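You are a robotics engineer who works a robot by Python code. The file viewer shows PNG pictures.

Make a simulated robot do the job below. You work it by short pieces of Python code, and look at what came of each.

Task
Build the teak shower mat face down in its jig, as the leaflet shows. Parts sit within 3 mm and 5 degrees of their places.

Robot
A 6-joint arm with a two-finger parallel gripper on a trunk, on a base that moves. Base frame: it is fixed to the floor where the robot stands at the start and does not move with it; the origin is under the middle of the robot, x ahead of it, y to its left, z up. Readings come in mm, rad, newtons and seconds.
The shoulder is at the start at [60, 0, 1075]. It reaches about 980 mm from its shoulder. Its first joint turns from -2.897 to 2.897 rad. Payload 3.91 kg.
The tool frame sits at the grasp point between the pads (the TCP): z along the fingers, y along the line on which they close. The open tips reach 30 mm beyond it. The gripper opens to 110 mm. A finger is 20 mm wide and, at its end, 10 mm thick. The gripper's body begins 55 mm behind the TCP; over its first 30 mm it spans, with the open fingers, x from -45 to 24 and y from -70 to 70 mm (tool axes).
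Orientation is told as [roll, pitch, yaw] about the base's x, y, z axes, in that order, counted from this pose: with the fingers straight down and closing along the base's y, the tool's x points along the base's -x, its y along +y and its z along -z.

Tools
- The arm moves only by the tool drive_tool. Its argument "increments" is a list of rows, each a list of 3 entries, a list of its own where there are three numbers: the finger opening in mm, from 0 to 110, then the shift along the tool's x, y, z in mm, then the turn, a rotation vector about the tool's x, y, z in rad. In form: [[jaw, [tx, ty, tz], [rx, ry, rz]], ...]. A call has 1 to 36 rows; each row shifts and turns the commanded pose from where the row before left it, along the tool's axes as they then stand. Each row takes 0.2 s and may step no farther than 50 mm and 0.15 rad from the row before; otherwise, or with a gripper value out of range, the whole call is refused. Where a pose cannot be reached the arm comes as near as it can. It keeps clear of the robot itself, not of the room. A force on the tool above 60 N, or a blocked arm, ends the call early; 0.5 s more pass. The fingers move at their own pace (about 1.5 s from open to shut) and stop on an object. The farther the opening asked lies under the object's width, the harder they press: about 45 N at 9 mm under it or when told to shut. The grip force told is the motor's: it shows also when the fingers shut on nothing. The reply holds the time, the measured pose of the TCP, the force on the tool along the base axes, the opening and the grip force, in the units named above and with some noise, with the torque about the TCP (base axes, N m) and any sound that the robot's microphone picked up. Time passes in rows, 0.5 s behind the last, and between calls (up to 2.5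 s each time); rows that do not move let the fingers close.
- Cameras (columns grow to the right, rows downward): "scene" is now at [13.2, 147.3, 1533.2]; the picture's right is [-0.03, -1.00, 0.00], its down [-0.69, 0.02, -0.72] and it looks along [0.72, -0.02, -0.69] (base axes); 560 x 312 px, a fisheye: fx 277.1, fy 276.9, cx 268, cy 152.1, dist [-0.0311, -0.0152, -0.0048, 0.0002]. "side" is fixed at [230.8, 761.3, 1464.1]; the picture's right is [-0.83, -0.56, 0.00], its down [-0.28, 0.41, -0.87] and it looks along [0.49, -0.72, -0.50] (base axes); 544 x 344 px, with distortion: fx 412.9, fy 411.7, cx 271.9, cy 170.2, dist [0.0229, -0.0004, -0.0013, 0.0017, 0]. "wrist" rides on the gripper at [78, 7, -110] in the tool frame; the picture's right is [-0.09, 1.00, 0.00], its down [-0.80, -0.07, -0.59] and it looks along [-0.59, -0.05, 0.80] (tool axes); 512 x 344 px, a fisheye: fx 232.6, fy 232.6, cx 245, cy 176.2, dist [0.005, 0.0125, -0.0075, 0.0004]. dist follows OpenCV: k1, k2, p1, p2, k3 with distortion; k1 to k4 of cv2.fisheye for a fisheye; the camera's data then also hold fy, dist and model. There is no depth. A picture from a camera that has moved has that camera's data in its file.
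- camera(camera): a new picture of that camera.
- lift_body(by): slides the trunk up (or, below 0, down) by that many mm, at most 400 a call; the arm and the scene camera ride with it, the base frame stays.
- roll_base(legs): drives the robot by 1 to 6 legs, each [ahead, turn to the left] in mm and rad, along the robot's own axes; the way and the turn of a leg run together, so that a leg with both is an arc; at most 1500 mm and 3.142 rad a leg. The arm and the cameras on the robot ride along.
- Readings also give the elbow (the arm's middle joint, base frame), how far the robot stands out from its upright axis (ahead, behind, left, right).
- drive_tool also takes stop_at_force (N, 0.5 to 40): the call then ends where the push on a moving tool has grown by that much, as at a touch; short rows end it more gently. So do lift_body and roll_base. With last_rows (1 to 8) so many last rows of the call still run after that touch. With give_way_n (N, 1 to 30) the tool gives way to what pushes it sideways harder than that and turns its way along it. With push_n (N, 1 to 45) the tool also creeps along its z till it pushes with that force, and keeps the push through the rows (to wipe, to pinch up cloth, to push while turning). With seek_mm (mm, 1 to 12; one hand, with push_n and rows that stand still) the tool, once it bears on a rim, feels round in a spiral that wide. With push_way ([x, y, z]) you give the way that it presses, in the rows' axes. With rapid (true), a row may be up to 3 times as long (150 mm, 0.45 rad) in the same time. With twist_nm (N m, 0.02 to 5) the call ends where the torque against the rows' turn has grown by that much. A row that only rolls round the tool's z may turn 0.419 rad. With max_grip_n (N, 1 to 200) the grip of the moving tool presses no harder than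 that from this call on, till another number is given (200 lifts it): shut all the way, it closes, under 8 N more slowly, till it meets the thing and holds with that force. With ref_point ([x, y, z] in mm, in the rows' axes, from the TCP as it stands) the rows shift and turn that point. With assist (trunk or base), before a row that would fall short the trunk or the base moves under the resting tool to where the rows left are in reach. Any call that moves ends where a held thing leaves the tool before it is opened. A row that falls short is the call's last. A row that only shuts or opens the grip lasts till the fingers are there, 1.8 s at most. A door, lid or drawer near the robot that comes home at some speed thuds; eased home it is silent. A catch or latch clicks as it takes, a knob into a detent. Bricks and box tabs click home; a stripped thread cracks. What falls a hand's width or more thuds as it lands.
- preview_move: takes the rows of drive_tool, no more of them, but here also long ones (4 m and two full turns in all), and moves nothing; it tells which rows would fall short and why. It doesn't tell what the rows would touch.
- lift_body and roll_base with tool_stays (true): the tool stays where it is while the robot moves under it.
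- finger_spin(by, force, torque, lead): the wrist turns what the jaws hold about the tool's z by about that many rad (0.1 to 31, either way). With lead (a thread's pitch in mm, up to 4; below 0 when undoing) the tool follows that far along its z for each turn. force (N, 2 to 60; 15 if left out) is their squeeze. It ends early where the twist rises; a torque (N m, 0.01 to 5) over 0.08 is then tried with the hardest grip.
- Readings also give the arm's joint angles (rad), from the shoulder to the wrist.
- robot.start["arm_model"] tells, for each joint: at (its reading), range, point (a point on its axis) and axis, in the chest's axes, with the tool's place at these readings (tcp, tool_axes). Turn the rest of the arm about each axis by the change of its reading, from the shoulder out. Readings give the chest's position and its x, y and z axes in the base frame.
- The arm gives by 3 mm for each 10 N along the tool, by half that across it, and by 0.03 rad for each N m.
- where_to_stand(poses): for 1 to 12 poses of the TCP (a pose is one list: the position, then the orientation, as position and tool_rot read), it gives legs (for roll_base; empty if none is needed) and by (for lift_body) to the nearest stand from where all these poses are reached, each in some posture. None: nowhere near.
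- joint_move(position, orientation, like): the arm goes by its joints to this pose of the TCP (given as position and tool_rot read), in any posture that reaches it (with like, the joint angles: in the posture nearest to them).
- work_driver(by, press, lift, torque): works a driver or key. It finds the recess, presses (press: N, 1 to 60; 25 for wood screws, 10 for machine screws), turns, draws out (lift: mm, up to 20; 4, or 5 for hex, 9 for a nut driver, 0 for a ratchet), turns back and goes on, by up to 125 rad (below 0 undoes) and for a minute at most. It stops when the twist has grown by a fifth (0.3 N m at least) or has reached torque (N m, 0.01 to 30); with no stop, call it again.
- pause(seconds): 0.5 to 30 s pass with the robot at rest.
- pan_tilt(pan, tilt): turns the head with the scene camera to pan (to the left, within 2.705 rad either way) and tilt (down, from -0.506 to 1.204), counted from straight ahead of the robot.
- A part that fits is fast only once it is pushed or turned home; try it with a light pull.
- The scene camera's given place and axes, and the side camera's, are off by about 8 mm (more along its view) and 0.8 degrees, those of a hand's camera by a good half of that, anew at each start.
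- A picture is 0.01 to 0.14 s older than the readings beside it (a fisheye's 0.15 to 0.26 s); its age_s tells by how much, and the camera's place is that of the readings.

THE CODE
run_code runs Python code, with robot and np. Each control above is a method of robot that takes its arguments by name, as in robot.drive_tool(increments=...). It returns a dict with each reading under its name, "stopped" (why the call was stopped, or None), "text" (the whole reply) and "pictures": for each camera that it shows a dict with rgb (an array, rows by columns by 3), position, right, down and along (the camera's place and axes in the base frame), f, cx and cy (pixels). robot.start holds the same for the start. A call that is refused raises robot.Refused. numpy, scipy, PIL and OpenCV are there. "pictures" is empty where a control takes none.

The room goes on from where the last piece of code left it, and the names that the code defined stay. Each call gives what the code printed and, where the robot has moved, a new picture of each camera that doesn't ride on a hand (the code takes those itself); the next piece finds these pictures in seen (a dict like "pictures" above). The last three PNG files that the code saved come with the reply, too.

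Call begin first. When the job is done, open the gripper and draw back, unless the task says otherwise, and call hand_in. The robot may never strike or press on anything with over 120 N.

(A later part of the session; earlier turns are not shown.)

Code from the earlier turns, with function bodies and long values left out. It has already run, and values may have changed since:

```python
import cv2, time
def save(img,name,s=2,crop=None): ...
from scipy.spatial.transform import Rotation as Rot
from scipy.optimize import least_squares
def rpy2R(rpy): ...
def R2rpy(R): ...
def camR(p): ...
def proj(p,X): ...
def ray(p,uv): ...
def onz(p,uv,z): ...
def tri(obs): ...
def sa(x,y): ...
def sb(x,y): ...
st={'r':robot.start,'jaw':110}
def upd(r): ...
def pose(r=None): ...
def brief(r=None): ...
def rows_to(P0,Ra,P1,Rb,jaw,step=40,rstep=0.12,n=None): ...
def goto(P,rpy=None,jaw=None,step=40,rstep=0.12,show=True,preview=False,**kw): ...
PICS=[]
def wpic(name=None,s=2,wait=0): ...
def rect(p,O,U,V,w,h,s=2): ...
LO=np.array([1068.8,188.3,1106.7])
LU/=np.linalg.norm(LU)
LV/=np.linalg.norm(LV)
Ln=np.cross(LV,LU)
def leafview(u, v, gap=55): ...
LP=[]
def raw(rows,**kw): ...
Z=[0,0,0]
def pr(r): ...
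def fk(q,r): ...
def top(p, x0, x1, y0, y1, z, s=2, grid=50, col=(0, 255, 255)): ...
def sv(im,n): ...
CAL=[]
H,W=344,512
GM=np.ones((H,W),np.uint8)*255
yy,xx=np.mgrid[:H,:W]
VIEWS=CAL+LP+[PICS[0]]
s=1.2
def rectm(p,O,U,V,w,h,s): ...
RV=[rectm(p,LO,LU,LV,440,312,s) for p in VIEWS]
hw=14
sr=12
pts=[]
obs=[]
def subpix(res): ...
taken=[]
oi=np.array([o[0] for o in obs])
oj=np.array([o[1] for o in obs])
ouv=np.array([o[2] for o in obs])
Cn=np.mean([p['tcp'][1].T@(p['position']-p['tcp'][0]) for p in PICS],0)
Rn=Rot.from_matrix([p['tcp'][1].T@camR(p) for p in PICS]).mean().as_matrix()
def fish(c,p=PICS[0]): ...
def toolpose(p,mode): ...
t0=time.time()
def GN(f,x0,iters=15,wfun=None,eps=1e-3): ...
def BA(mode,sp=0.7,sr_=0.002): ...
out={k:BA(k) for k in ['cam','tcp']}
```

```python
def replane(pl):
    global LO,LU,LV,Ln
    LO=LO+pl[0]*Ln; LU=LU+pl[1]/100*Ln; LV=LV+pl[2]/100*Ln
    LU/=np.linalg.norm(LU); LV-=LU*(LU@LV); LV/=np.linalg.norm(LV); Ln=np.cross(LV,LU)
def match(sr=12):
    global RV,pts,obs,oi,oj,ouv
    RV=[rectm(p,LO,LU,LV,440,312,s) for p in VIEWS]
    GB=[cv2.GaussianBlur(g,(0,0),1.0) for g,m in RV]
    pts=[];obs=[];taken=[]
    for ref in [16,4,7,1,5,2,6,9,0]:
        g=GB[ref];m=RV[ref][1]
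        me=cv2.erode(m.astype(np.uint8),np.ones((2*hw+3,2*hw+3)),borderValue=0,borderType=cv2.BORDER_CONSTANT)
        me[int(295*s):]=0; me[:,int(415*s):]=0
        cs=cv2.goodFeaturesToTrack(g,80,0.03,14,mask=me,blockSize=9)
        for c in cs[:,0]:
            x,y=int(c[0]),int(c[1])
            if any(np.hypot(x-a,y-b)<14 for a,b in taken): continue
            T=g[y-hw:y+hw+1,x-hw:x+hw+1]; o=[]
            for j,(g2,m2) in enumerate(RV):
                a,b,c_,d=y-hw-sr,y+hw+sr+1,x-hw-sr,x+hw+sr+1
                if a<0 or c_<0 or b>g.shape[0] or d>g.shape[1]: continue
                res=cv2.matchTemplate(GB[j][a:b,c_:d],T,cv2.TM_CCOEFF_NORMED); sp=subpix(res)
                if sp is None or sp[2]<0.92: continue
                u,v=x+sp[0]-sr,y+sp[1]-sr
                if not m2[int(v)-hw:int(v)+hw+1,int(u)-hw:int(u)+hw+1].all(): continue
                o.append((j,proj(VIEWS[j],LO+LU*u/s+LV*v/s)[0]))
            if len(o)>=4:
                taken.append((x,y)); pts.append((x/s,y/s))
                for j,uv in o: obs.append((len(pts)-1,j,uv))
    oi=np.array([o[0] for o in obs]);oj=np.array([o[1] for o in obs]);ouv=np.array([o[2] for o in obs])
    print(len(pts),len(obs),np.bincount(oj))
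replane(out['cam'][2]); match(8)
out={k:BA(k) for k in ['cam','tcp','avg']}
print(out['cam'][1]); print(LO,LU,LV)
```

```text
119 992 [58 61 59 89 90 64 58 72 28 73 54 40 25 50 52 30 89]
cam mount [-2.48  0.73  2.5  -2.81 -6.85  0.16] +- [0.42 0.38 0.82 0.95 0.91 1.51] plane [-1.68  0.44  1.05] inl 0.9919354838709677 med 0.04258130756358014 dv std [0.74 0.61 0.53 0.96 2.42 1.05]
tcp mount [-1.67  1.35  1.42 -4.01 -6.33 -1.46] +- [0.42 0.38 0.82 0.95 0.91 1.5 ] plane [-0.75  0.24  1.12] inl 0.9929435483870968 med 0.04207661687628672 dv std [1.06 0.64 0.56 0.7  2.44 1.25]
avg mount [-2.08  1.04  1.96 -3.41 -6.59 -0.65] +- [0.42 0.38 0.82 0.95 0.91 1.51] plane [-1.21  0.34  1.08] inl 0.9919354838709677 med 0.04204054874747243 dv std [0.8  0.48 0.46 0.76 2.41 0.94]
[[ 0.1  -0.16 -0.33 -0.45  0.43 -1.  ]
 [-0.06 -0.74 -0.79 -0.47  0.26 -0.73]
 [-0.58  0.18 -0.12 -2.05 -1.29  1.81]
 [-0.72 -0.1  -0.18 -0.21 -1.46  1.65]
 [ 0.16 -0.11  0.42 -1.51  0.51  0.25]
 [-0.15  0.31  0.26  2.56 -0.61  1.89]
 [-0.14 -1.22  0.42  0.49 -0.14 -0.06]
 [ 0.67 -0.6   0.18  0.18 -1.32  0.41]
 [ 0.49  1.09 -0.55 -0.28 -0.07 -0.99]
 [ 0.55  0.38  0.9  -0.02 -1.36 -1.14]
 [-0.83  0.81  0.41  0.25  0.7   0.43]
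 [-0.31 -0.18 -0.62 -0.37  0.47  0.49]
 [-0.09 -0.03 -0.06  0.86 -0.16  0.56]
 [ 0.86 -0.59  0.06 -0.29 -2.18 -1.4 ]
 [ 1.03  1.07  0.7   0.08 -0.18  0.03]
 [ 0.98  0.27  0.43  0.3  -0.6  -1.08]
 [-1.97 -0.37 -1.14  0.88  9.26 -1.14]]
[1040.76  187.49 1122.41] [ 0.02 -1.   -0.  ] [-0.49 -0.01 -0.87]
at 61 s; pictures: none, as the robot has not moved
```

```python
keep=oj!=16
obs=[o for o in obs if o[1]!=16]; oi=oi[keep];ouv=ouv[keep];oj=oj[keep]
out={k:BA(k,0.7,0.0015) for k in ['cam','tcp','avg']}
print(out['avg'][1])
m=out['avg'][0]
Cc=Cn+m[:3]; Rc_=Rot.from_rotvec(m[3:]/1000).as_matrix()@Rn
print(Cc)
def cal(p,mode='avg'):
    P,R=toolpose(p,mode); q=dict(p); Rw=R@Rc_
    q.update(position=P+R@Cc,right=Rw[:,0],down=Rw[:,1],along=Rw[:,2],P=P,R=R); return q
def toolcam(p):
    q=dict(p); q.update(position=Cc,right=Rc_[:,0],down=Rc_[:,1],along=Rc_[:,2]); return q
q=toolcam(CAL[9]); im=cv2.resize(q['rgb'],None,fx=4,fy=4,interpolation=cv2.INTER_CUBIC)
def dline(im,q,A,B,s=4,col=(0,255,0),off=(0,0),n=12):
    uv=(proj(q,np.linspace(A,B,n))-off+.5)*s-.5
    cv2.polylines(im,[np.round(uv*16).astype(np.int32)],False,col,1,cv2.LINE_AA,4)
for sy in(-1,1):
    dline(im,q,[10,55*sy,30],[-10,55*sy,30]);dline(im,q,[10,55*sy,30],[10,55*sy,-40]);dline(im,q,[-10,55*sy,30],[-10,55*sy,-40]);dline(im,q,[10,55*sy,30],[10,65*sy,30])
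sv(im[400:1000,300:1700],'a.png')
```

```text
cam mount [-2.36  0.75  3.29 -2.8  -7.49  0.03] +- [0.42 0.37 0.84 0.82 0.74 1.38] plane [-2.23  0.43  1.08] inl 0.9933554817275747 med 0.04259561100193565 dv std [0.55 0.58 0.45 0.7  0.64 0.91]
tcp mount [-1.37  1.38  2.64 -3.95 -7.08 -1.72] +- [0.42 0.37 0.84 0.82 0.75 1.38] plane [-1.49  0.22  1.14] inl 0.9933554817275747 med 0.04237759056661616 dv std [0.5  0.56 0.55 0.44 0.61 1.15]
avg mount [-1.87  1.06  2.97 -3.38 -7.28 -0.85] +- [0.42 0.37 0.84 0.82 0.75 1.38] plane [-1.86  0.33  1.11] inl 0.9933554817275747 med 0.042179169424173324 dv std [0.36 0.42 0.43 0.48 0.57 0.86]
[[-0.37 -0.16 -0.38 -0.16  0.5  -0.37]
 [-0.3  -0.5  -1.16  0.09  0.73  0.26]
 [-0.27  0.5  -0.29 -0.78 -1.05  1.12]
 [-0.27 -0.61  0.11 -0.23 -0.76  2.15]
 [ 0.69  0.17  0.11 -0.76  0.38  0.24]
 [-0.1  -0.2   0.38  1.24 -0.1   0.54]
 [-0.02 -0.71  0.04 -0.07 -0.19  0.85]
 [-0.13 -0.21  0.35  0.38 -0.11 -0.67]
 [ 0.34  0.87 -0.31 -0.05  0.09 -0.65]
 [ 0.45  0.54  0.84 -0.2  -0.56 -0.83]
 [-0.51  0.16 -0.01  0.47  1.26  0.05]
 [-0.2   0.16 -0.19 -0.55  0.45 -0.15]
 [-0.36  0.33  0.03  0.49  0.05  0.39]
 [ 0.21 -0.5  -0.37  0.29 -0.72 -1.54]
 [ 0.16  0.12  0.46  0.22  0.33 -0.7 ]
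 [ 0.69  0.04  0.37  0.23 -0.12 -0.84]
 [ 0.    0.    0.    0.    0.    0.  ]]
[  75.4     7.98 -106.94]
at 61 s; pictures: a.png
```

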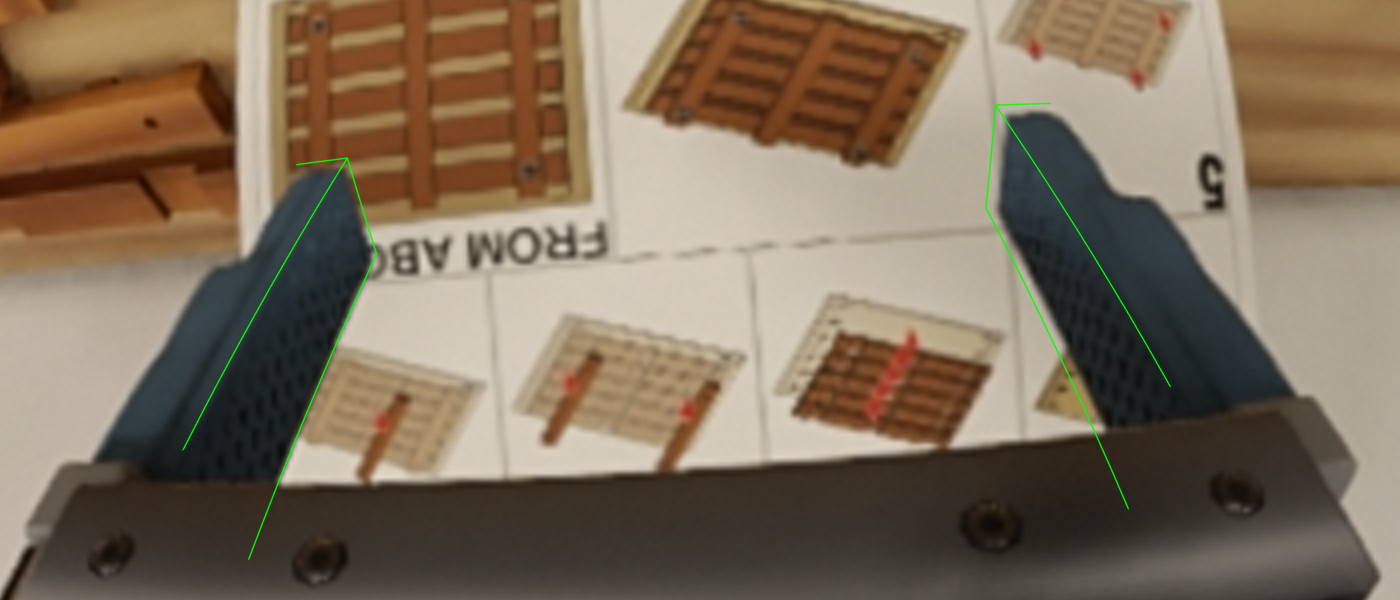

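```python
def shot(name=None,s=2,wait=0.5):
    p=wpic(name,s,wait); p['r']=st['r']; return cal(p)
JV=[]
views=[([800,-220,990],[0,0,0]),([680,-220,990],[0,0,0]),([560,-220,990],[0,0,0]),([590,-200,990],[0,0,-1.57]),([760,-200,990],[0,0,-1.57]),
       ([760,140,990],[0,0,1.57]),([590,140,990],[0,0,1.57]),([560,170,990],[0,0,0]),([680,170,990],[0,0,0]),([800,170,990],[0,0,0])]
for P,o in views:
    goto(P,o,show=False); JV.append(shot()); print(st['r']['position'],st['r']['tool_rot'],st['r']['joint angles'],st['r']['stopped'])
ims=[p['rgb'][:240] for p in JV]
sv(np.vstack([np.hstack(ims[0:3]),np.hstack(ims[3:6]),np.hstack(ims[6:9])]),'a.png')
```

```text
[801.3, -218.0, 990.8] [-0.003, -0.002, -0.001] [0.347, 0.742, 0.0, 1.339, -0.002, 1.058, -0.346] None
[679.4, -220.7, 991.6] [-0.004, 0.005, -0.003] [0.429, 0.497, 0.0, 1.785, -0.005, 0.86, -0.424] None
[560.2, -220.0, 988.1] [0.005, -0.002, -0.003] [0.552, 0.291, 0.0, 2.133, 0.009, 0.719, -0.553] None
[588.7, -201.4, 990.2] [0.001, -0.001, -1.568] [0.475, 0.319, 0.0, 2.082, 0.0, 0.74, 1.093] None
[759.1, -199.3, 989.9] [0.001, -0.001, -1.568] [0.34, 0.637, 0.0, 1.536, 0.0, 0.969, 1.227] None
[761.1, 141.2, 988.8] [-0.003, 0.004, 1.569] [-0.246, 0.604, 0.0, 1.599, -0.005, 0.939, -1.321] None
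[590.0, 139.9, 991.4] [0.004, -0.005, 1.569] [-0.339, 0.267, 0.0, 2.155, 0.009, 0.719, -1.237] None
[559.0, 169.0, 989.4] [-0.003, -0.004, 0.003] [-0.44, 0.239, 0.0, 2.206, -0.007, 0.695, 0.443] None
[680.5, 168.4, 990.2] [0.006, -0.001, 0.0] [-0.337, 0.459, 0.0, 1.852, 0.007, 0.829, 0.33] None
[799.6, 170.4, 987.8] [-0.002, 0.001, 0.001] [-0.279, 0.707, 0.0, 1.41, -0.003, 1.025, 0.279] None
at 88 s; pictures: scene, side, a.png
```

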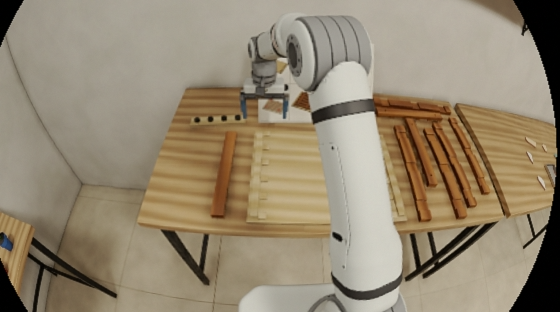

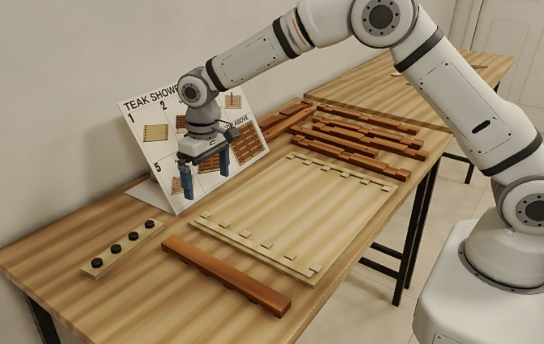

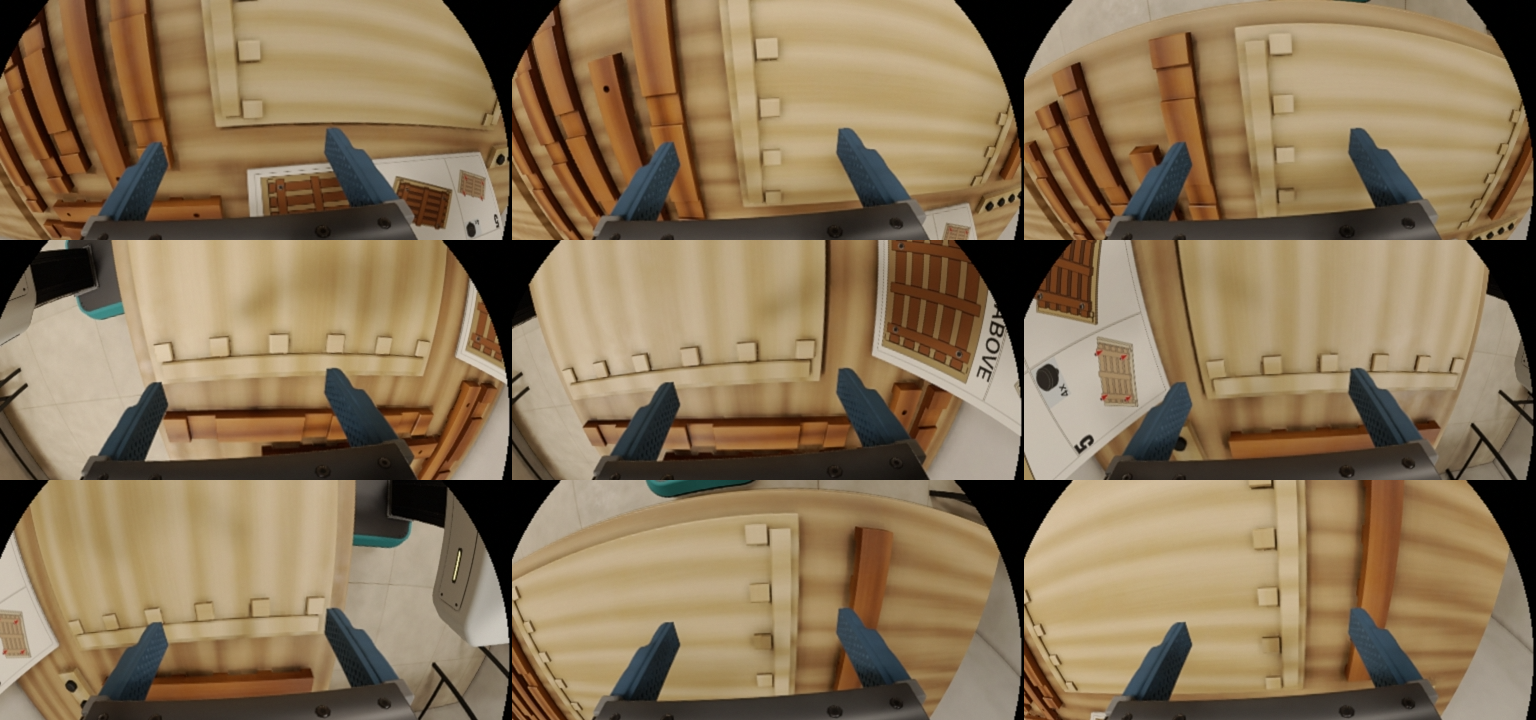

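```python
print(tri([(JV[2],np.array([259,103.])),(JV[1],np.array([255,48.])),(JV[3],np.array([219.5,106.]))]))
X,_=tri([(JV[2],np.array([259,103.])),(JV[1],np.array([255,48.])),(JV[3],np.array([219.5,106.]))])
zb=X[2]
goto([680,-30,990],[0,0,0],jaw=0)
goto([680,-30,zb+30+15],[0,0,0])
def down(d,f=4,step=2,**kw):
    n=int(np.ceil(d/step)); r=raw([[st['jaw'],[0,0,d/n],Z]]*n,stop_at_force=f,**kw); brief(r); return r
r=down(40,4,2)
r=upd(robot.pause(seconds=1)); brief()
goto([680,-30,zb+80],[0,0,0])
```

```text
(array([ 585.82, -203.83,  865.64]), [array([ 0.8, 18.9]), array([ -3. , -40.5]), array([20., -3.])])
t 90.1 pos [678.9, -27.7, 992.0] rot [0.003, -0.005, -0.004] F [0.1, 0.4, -0.3] T [-0.02, 0.06, 0.03] w 0.0 g 13.6 stop None
    ["joints allow a turn about the tool's z of: [2.967, -2.967]"]
t 91.2 pos [680.3, -32.0, 911.9] rot [-0.006, 0.007, 0.006] F [-1.2, -0.1, 0.5] T [-0.05, 0.0, 0.04] w 0.0 g 31.7 stop None
    ["joints allow a turn about the tool's z of: [2.967, -2.967]"]
t 94.1 pos [680.6, -30.3, 892.4] rot [-0.005, 0.006, 0.005] F [-0.1, 0.3, 1.7] T [0.01, 0.04, -0.01] w 0.0 g 31.6 stop stopped in row 12: the force on the tool changed by as much as was asked; the commanded pose now lies on the row's line, as far along as the tool got
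    ["joints allow a turn about the tool's z of: [2.967, -2.967]", "stopped in row 12: the force on the tool changed by as much as was asked; the commanded pose now lies on the row's line, as far along as the tool got"]
t 95.1 pos [680.6, -30.3, 892.4] rot [-0.009, 0.009, 0.006] F [-0.4, 0.5, 0.8] T [-0.01, -0.03, -0.01] w 0.0 g 31.5 stop None
    ['mean force: [-0.42, 0.31, 1.09]']
t 96.6 pos [679.9, -30.4, 944.1] rot [0.002, -0.002, -0.002] F [-0.8, 0.4, 0.3] T [0.0, -0.05, 0.02] w 0.0 g 31.4 stop None
    ["joints allow a turn about the tool's z of: [2.967, -2.793]"]
at 97 s; pictures: scene, side
```

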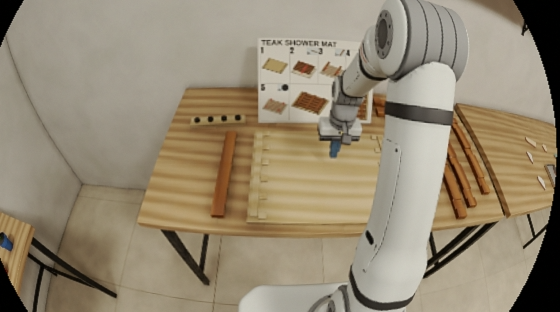

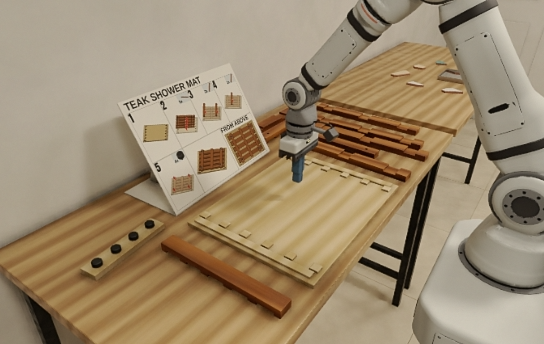

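```python
ZJ=862.4
def top(p,x0,x1,y0,y1,z,s=2,grid=50,col=(0,255,255)):
    im=rect(p,[x1,y1,z],[0,-1,0],[-1,0,0],y1-y0,x1-x0,s).copy()
    if grid:
        for x in np.arange(np.ceil(x0/grid)*grid,x1,grid):
            v=int((x1-x)*s); cv2.line(im,(0,v),(8,v),col,1); cv2.putText(im,str(int(x)),(10,v+4),0,0.4,col,1)
            for y in np.arange(np.ceil(y0/grid)*grid,y1,grid):
                u=int((y1-y)*s); cv2.circle(im,(u,v),1,col,-1)
        for y in np.arange(np.ceil(y0/grid)*grid,y1,grid):
            u=int((y1-y)*s); cv2.line(im,(u,0),(u,8),col,1); cv2.putText(im,str(int(y)),(u-15,20),0,0.4,col,1)
    return im
sv(np.hstack([top(JV[i],460,860,-270,-160,868,2.8,20) for i in range(5)]),'a.png')
sv(np.hstack([top(JV[i],460,860,120,230,868,2.8,20) for i in range(5,10)]),'b.png')
```

```text
at 97 s; pictures: a.png, b.png
```

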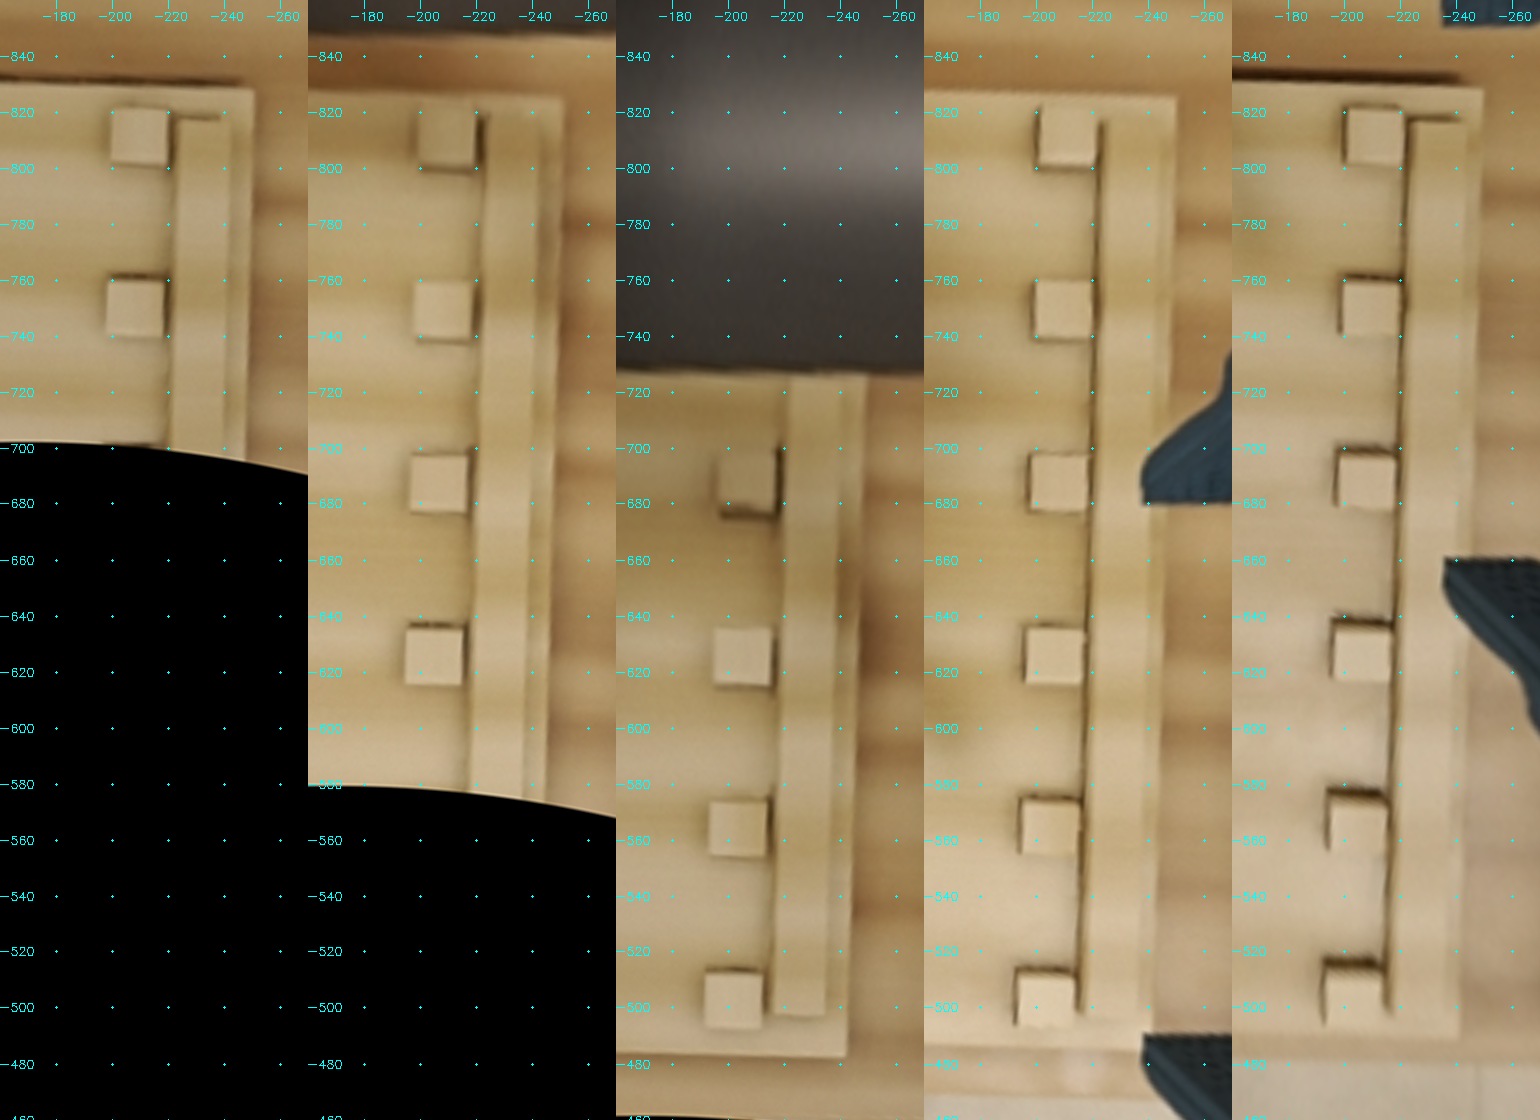

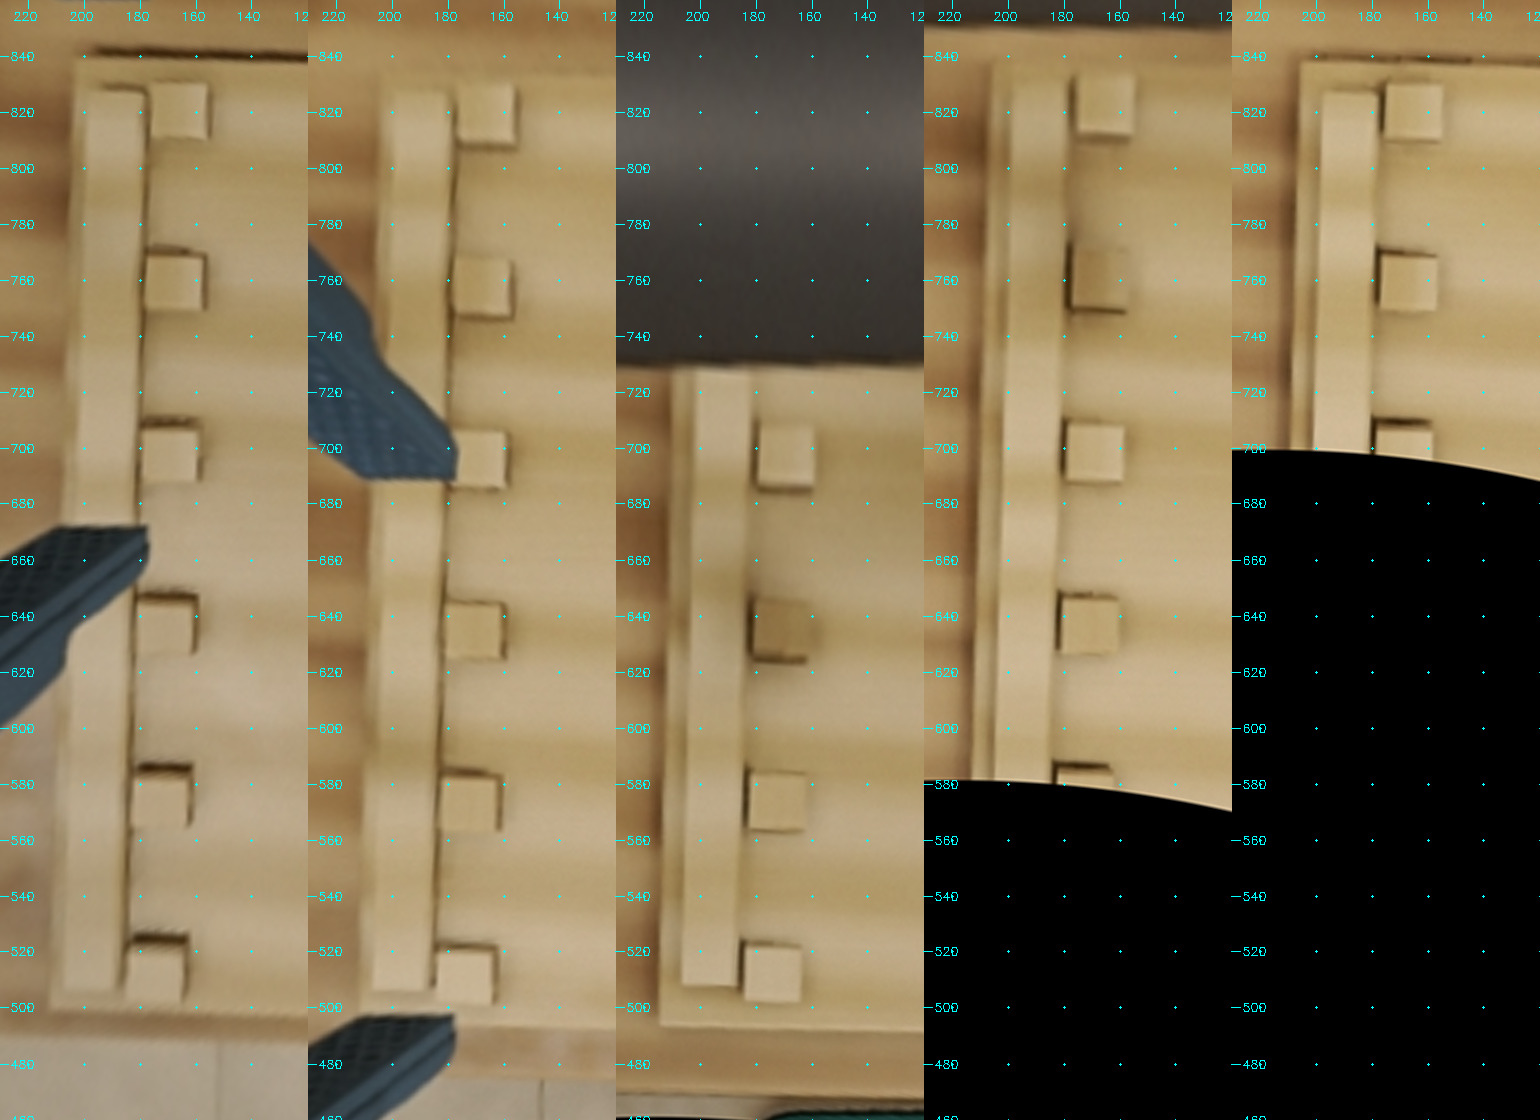

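```python
def sync(P,rpy):
    r=upd(robot.joint_move(position=[float(v) for v in P],orientation=[float(v) for v in rpy],like=st['r']['joint angles']))
    st['cmd']=(np.array(P,float),rpy2R(rpy)); return r
def go(P,rpy=None,jaw=None,step=40,rstep=0.12,show=True,hold=0,check=True,**kw):
    P0,Ra=st['cmd']; Rb=Ra if rpy is None else (rpy2R(rpy) if np.ndim(rpy)==1 else rpy); P=np.array(P,float)
    if jaw is not None: st['jaw']=jaw
    rows=rows_to(P0,Ra,P,Rb,st['jaw'],step,rstep)+[[st['jaw'],Z,Z]]*hold
    if check and np.linalg.norm(P-P0)>30 and len(rows)<=36:
        t=robot.preview_move(increments=rows)['text']
        if 'every row is in reach' not in t: raise RuntimeError(t)
    while rows:
        r=upd(robot.drive_tool(increments=rows[:36],**kw)); rows=rows[36:]
        if r['stopped']: break
    if r['stopped']:
        d=P-P0; t=(pose()[0]-P0)@d/max(d@d,1e-9)
        st['cmd']=(P0+d*t,Ra@Rot.from_rotvec(Rot.from_matrix(Ra.T@Rb).as_rotvec()*np.clip(t,0,1)).as_matrix())
    else: st['cmd']=(P,Rb)
    if show or r['stopped']: brief(r)
    return r
def brief(r=None):
    r=r or st['r']
    print('t',r['t'],'pos',r['position'],'rot',r['tool_rot'],'F',r['ft_force'],'T',r['wrist_torque'],'w',r['width'],'g',r['grip_force'],'STOP: '+r['stopped'][:150] if r['stopped'] else '')
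    ex=[l for l in r['text'].split('\n') if not any(l.startswith(k) for k in ['t:','position','tool_rot','ft_force','wrist_torque','width','grip_force','joint angles','elbow','trunk travel','robot x','stands out','chest','head pan','joints allow','stopped in row'])]
    if ex: print('   ',ex)
r=sync([680,-60,1000],[0,0,0]); brief()
SV=[]
for P,o in [([540,-350,1030],[0,0,0]),([660,-350,1030],[0,0,0]),([780,-350,1030],[0,0,0]),([700,-480,1030],[0,0,0]),([560,-520,1030],[0,0,0])]:
    go(P,o,jaw=110); SV.append(shot())
ZS=872
sv(np.hstack([top(SV[i],440,920,-440,-270,ZS,2.4,20) for i in range(3)]),'a.png')
sv(np.hstack([top(SV[i],420,1080,-700,-270,ZS,1.7,50) for i in (3,4)]),'b.png')
```

```text
t 97.5 pos [681.2, -59.3, 999.0] rot [0.002, -0.002, -0.002] F [-0.1, -0.6, 0.9] T [0.0, 0.04, -0.04] w 0.0 g 32.2 
t 99.8 pos [540.6, -349.8, 1029.2] rot [0.005, -0.002, 0.0] F [-0.2, -0.3, 0.0] T [0.0, 0.02, -0.03] w 110.0 g 0.0 
t 101.3 pos [657.2, -349.0, 1030.8] rot [0.001, 0.001, -0.002] F [0.5, -0.1, -0.1] T [0.0, -0.01, -0.01] w 110.0 g 0.2 
t 102.9 pos [779.0, -348.6, 1030.5] rot [0.001, 0.0, -0.001] F [0.1, -0.6, 0.0] T [0.01, 0.02, -0.03] w 110.0 g 0.1 
t 104.6 pos [699.4, -479.1, 1028.3] rot [0.003, -0.002, 0.0] F [-0.2, 0.2, 0.2] T [-0.02, 0.0, 0.01] w 110.0 g 0.1 
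t 106.3 pos [559.1, -518.3, 1028.7] rot [0.001, -0.003, 0.0] F [0.1, 0.1, 0.1] T [0.02, 0.0, -0.01] w 110.0 g 0.0
at 107 s; pictures: scene, side, a.png, b.png
```

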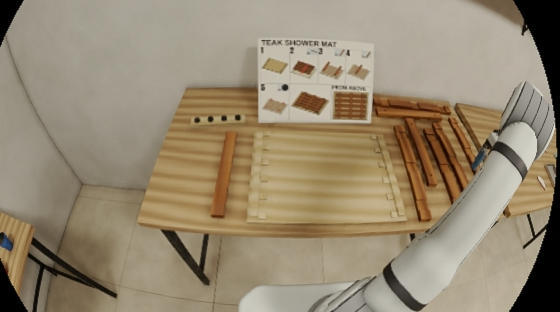

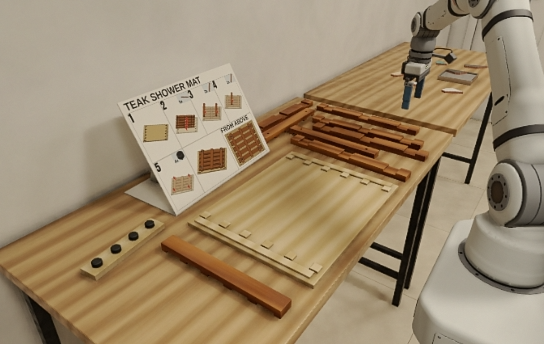

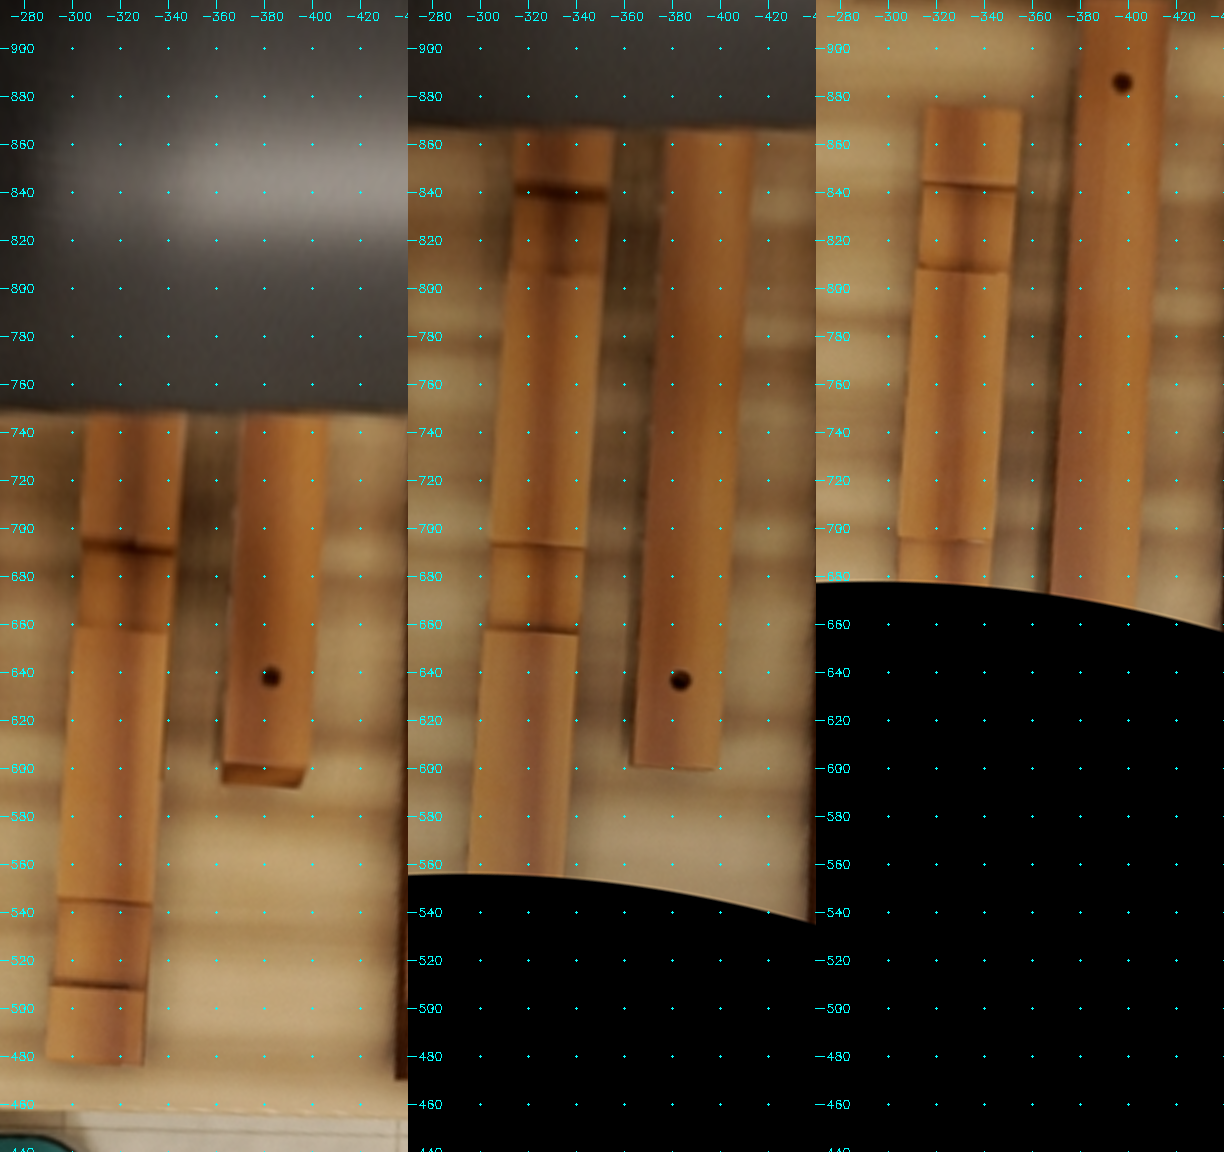

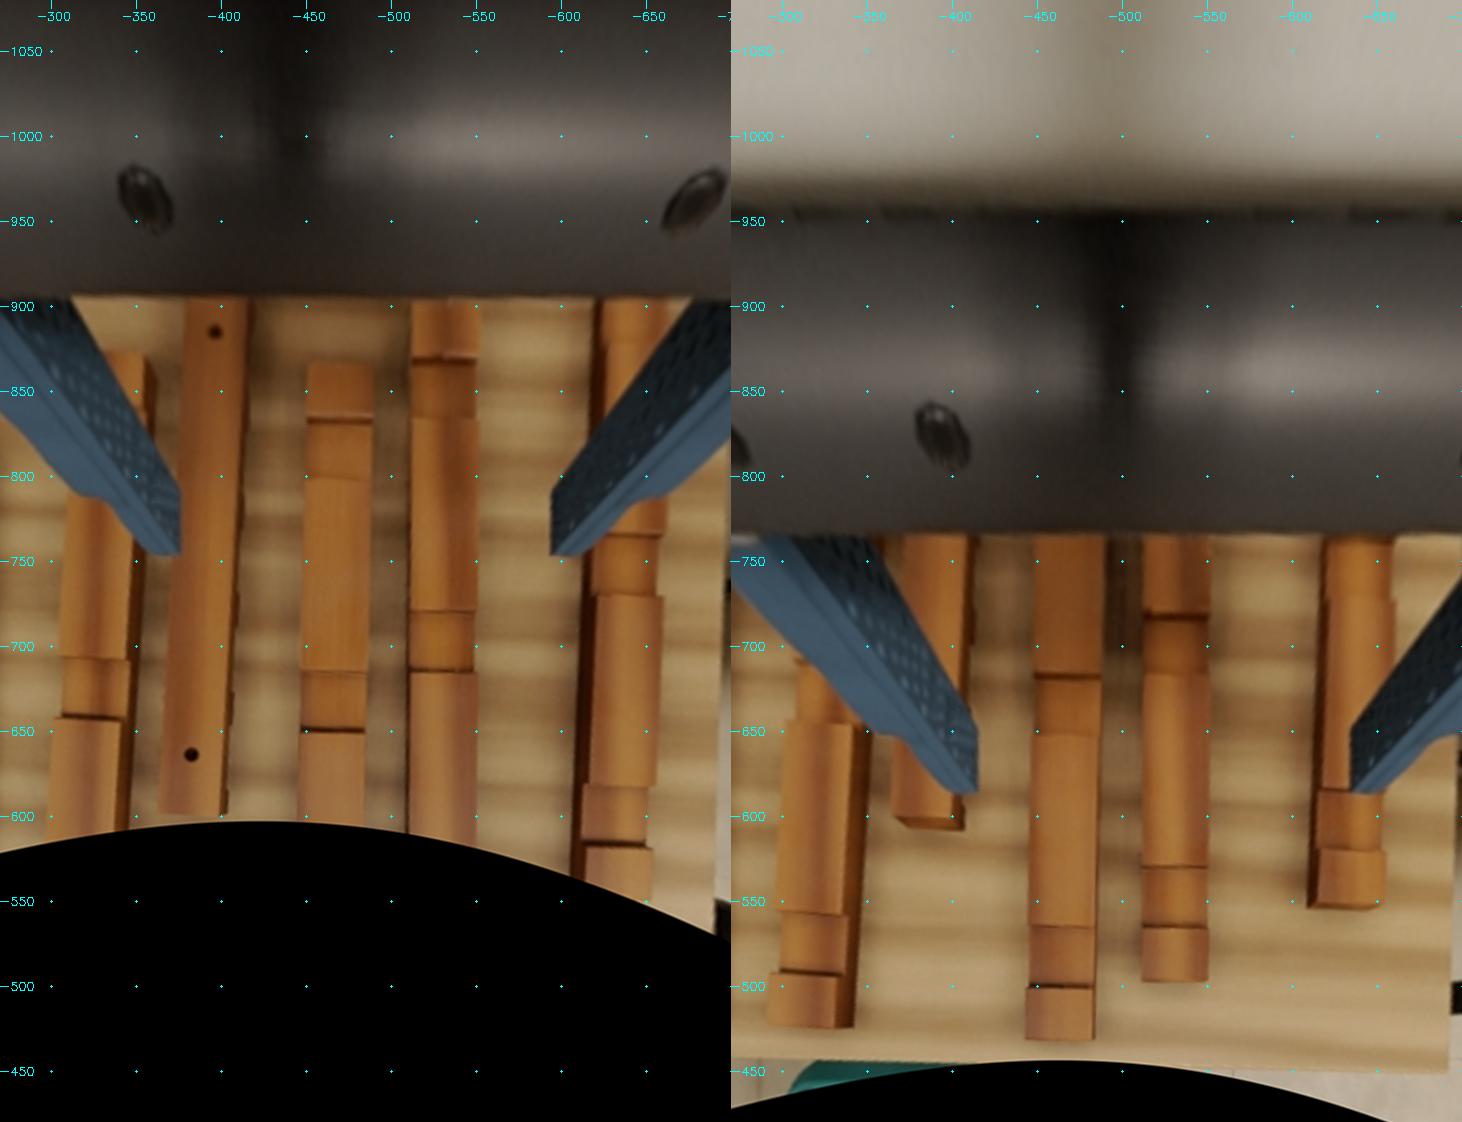

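```python
JC=[]
go([600,-230,1000],[0,0,0],show=False)
for P,o in [([570,-205,925],[0,0,0]),([632,-205,925],[0,0,0]),([694,-205,925],[0,0,0]),([756,-205,925],[0,0,0]),([818,-205,925],[0,0,0])]:
    go(P,o,show=False); JC.append(shot())
go([780,-240,940],[0,0,-1.57],show=False)
for P,o in [([780,-250,925],[0,0,-1.57]),([657,-250,925],[0,0,-1.57]),([535,-250,925],[0,0,-1.57])]:
    go(P,o,show=False); JC.append(shot())
go([600,-200,990],[0,0,-1.57])
save(JC[1]['rgb'],'a.png',5,(130,0,380,200))
save(JC[6]['rgb'],'b.png',4,(50,0,450,200))
```

```text
t 124.2 pos [599.2, -201.5, 989.9] rot [-0.001, -0.001, -1.568] F [-0.3, 0.3, 0.0] T [-0.01, 0.02, -0.02] w 110.0 g 0.0
at 124 s; pictures: scene, side, a.png, b.png
```

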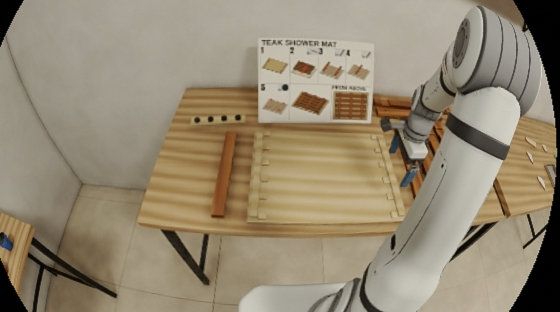

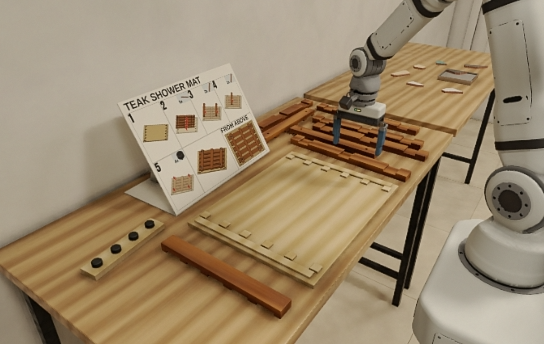

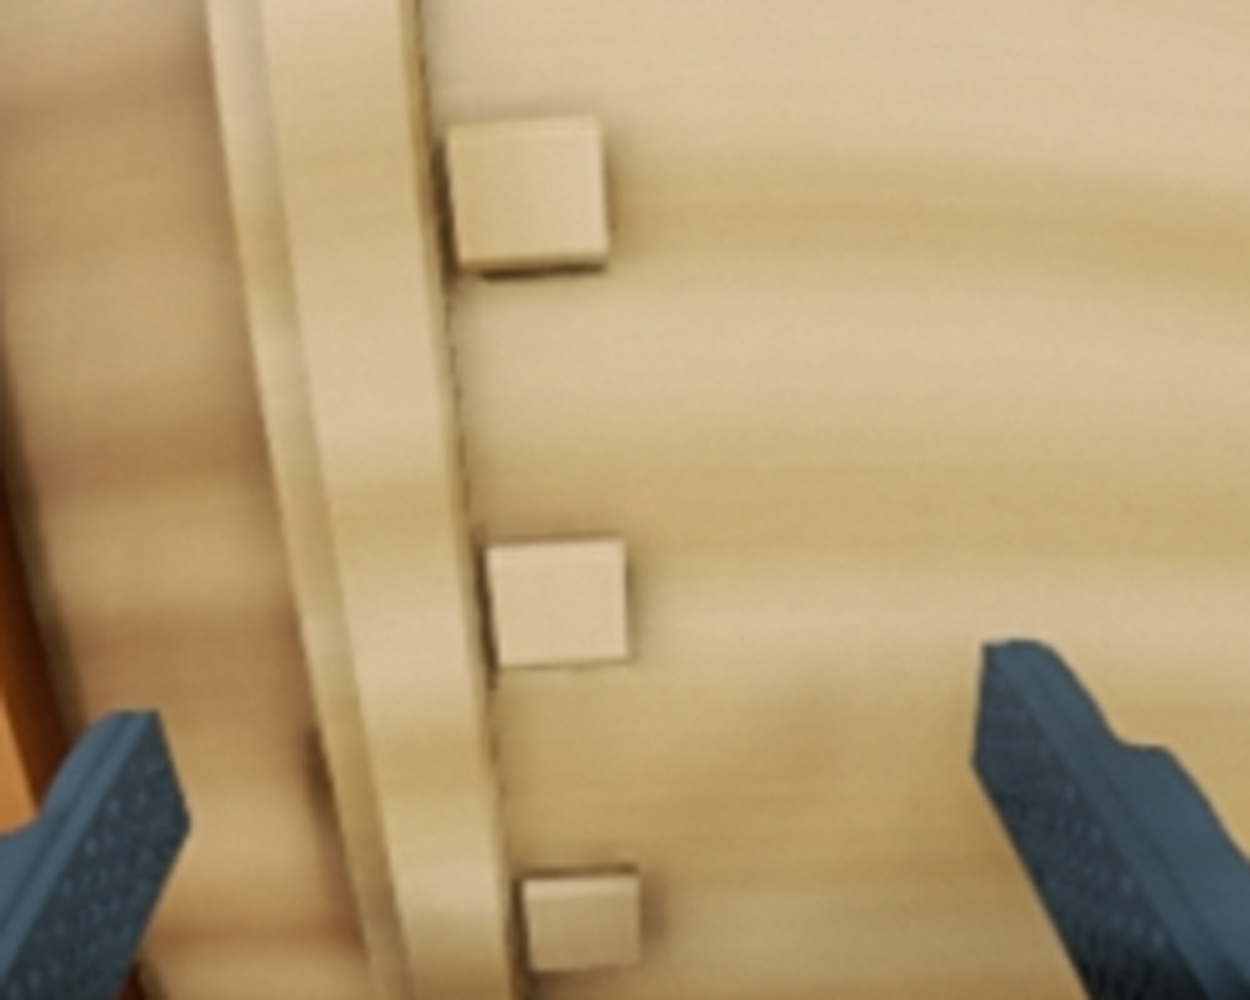

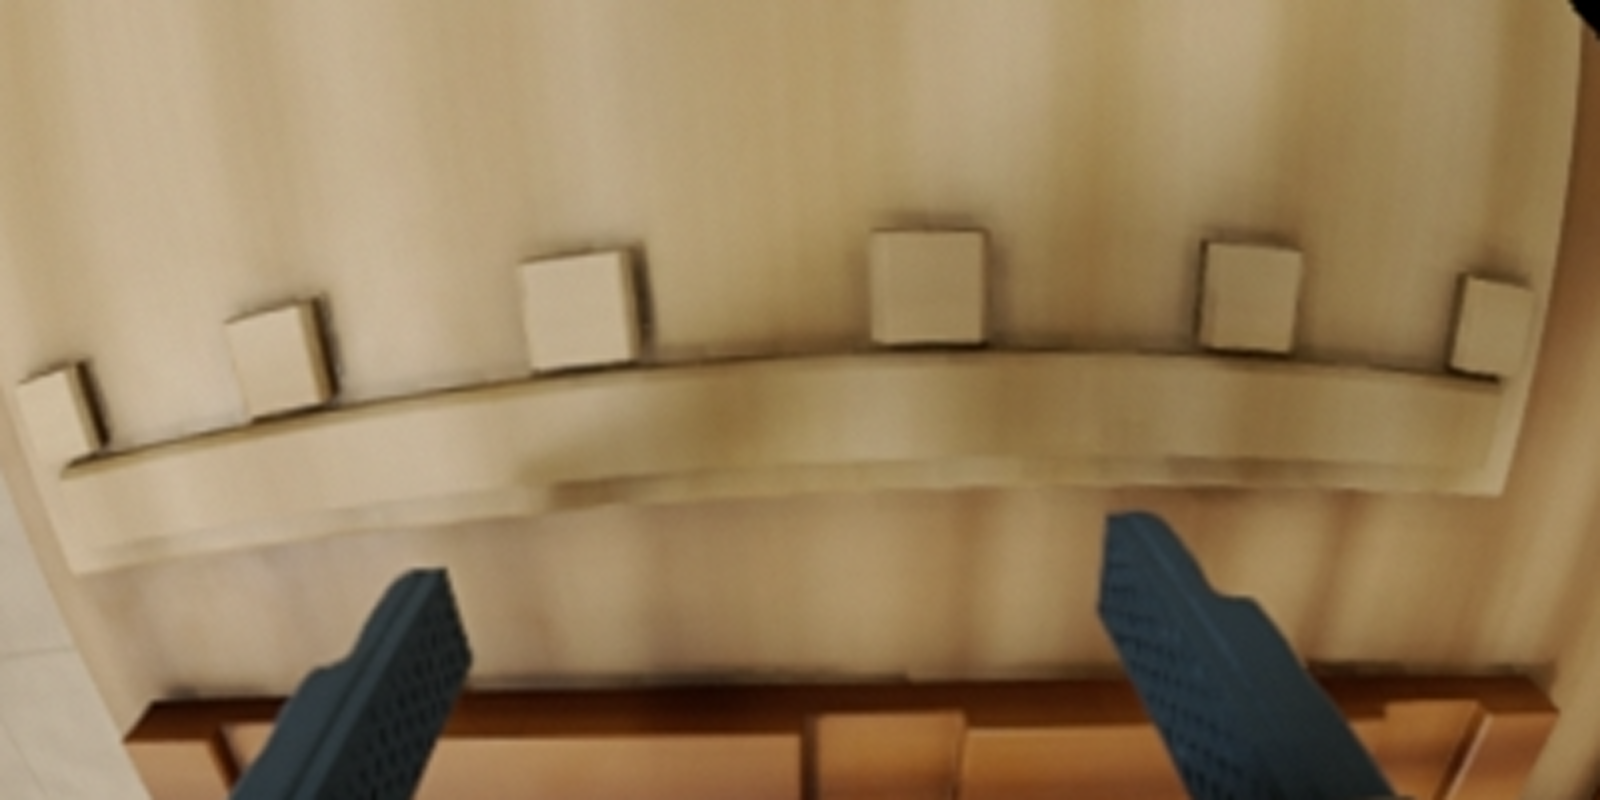

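```python
go([600,100,990],[0,0,0],show=False)
for P,o in [([570,170,925],[0,0,0]),([632,170,925],[0,0,0]),([694,170,925],[0,0,0]),([756,170,925],[0,0,0]),([818,170,925],[0,0,0])]:
    go(P,o,show=False); JC.append(shot())
go([780,200,940],[0,0,1.57],show=False)
for P,o in [([780,215,925],[0,0,1.57]),([667,215,925],[0,0,1.57]),([545,215,925],[0,0,1.57])]:
    go(P,o,show=False); JC.append(shot())
go([600,150,1000],[0,0,1.57],show=False);go([640,-30,1000],[0,0,0])
J=dict(c=np.array([661.8,-18.0]),a=-0.0255)
def fr(c,a,z=0):
    return np.array([c[0],c[1],z]),np.array([np.cos(a),np.sin(a),0]),np.array([-np.sin(a),np.cos(a),0])
def jw(u,v,z):
    O,U,V=fr(J['c'],J['a'],z); return O+u*U+v*V
def ftop(p,c,a,z,u0,u1,v0,v1,s=4):
    O,U,V=fr(c,a,z); return rect(p,O+u1*U+v1*V,-V,-U,v1-v0,u1-u0,s).copy()
tiles=[]
for side,ps_ in ((-1,JC[:8]),(1,JC[8:])):
    row=[]
    for p in ps_:
        v0,v1=(-215,-170) if side<0 else (170,215)
        im=ftop(p,J['c'],J['a'],867,-170,170,v0,v1,4)
        for k in range(6):
            u=(k-2.5)*61.7
            for du in(-10,10):
                y=int(round((170-u-du)*4)); cv2.line(im,(0,y),(14,y),(255,0,0),1); cv2.line(im,(165,y),(180,y),(255,0,0),1)
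        x=int((v1-side*200.5)*4)
        for y in range(0,1360,60): cv2.line(im,(x,y),(x,y+6),(255,0,0),1)
        row.append(im)
    sv(np.hstack(row),'a.png' if side<0 else 'b.png')
```

```text
t 146.3 pos [639.4, -31.6, 998.6] rot [0.002, 0.006, -0.002] F [-0.3, 0.1, 0.1] T [-0.02, 0.01, 0.0] w 110.0 g 0.0
at 146 s; pictures: scene, side, a.png, b.png
```

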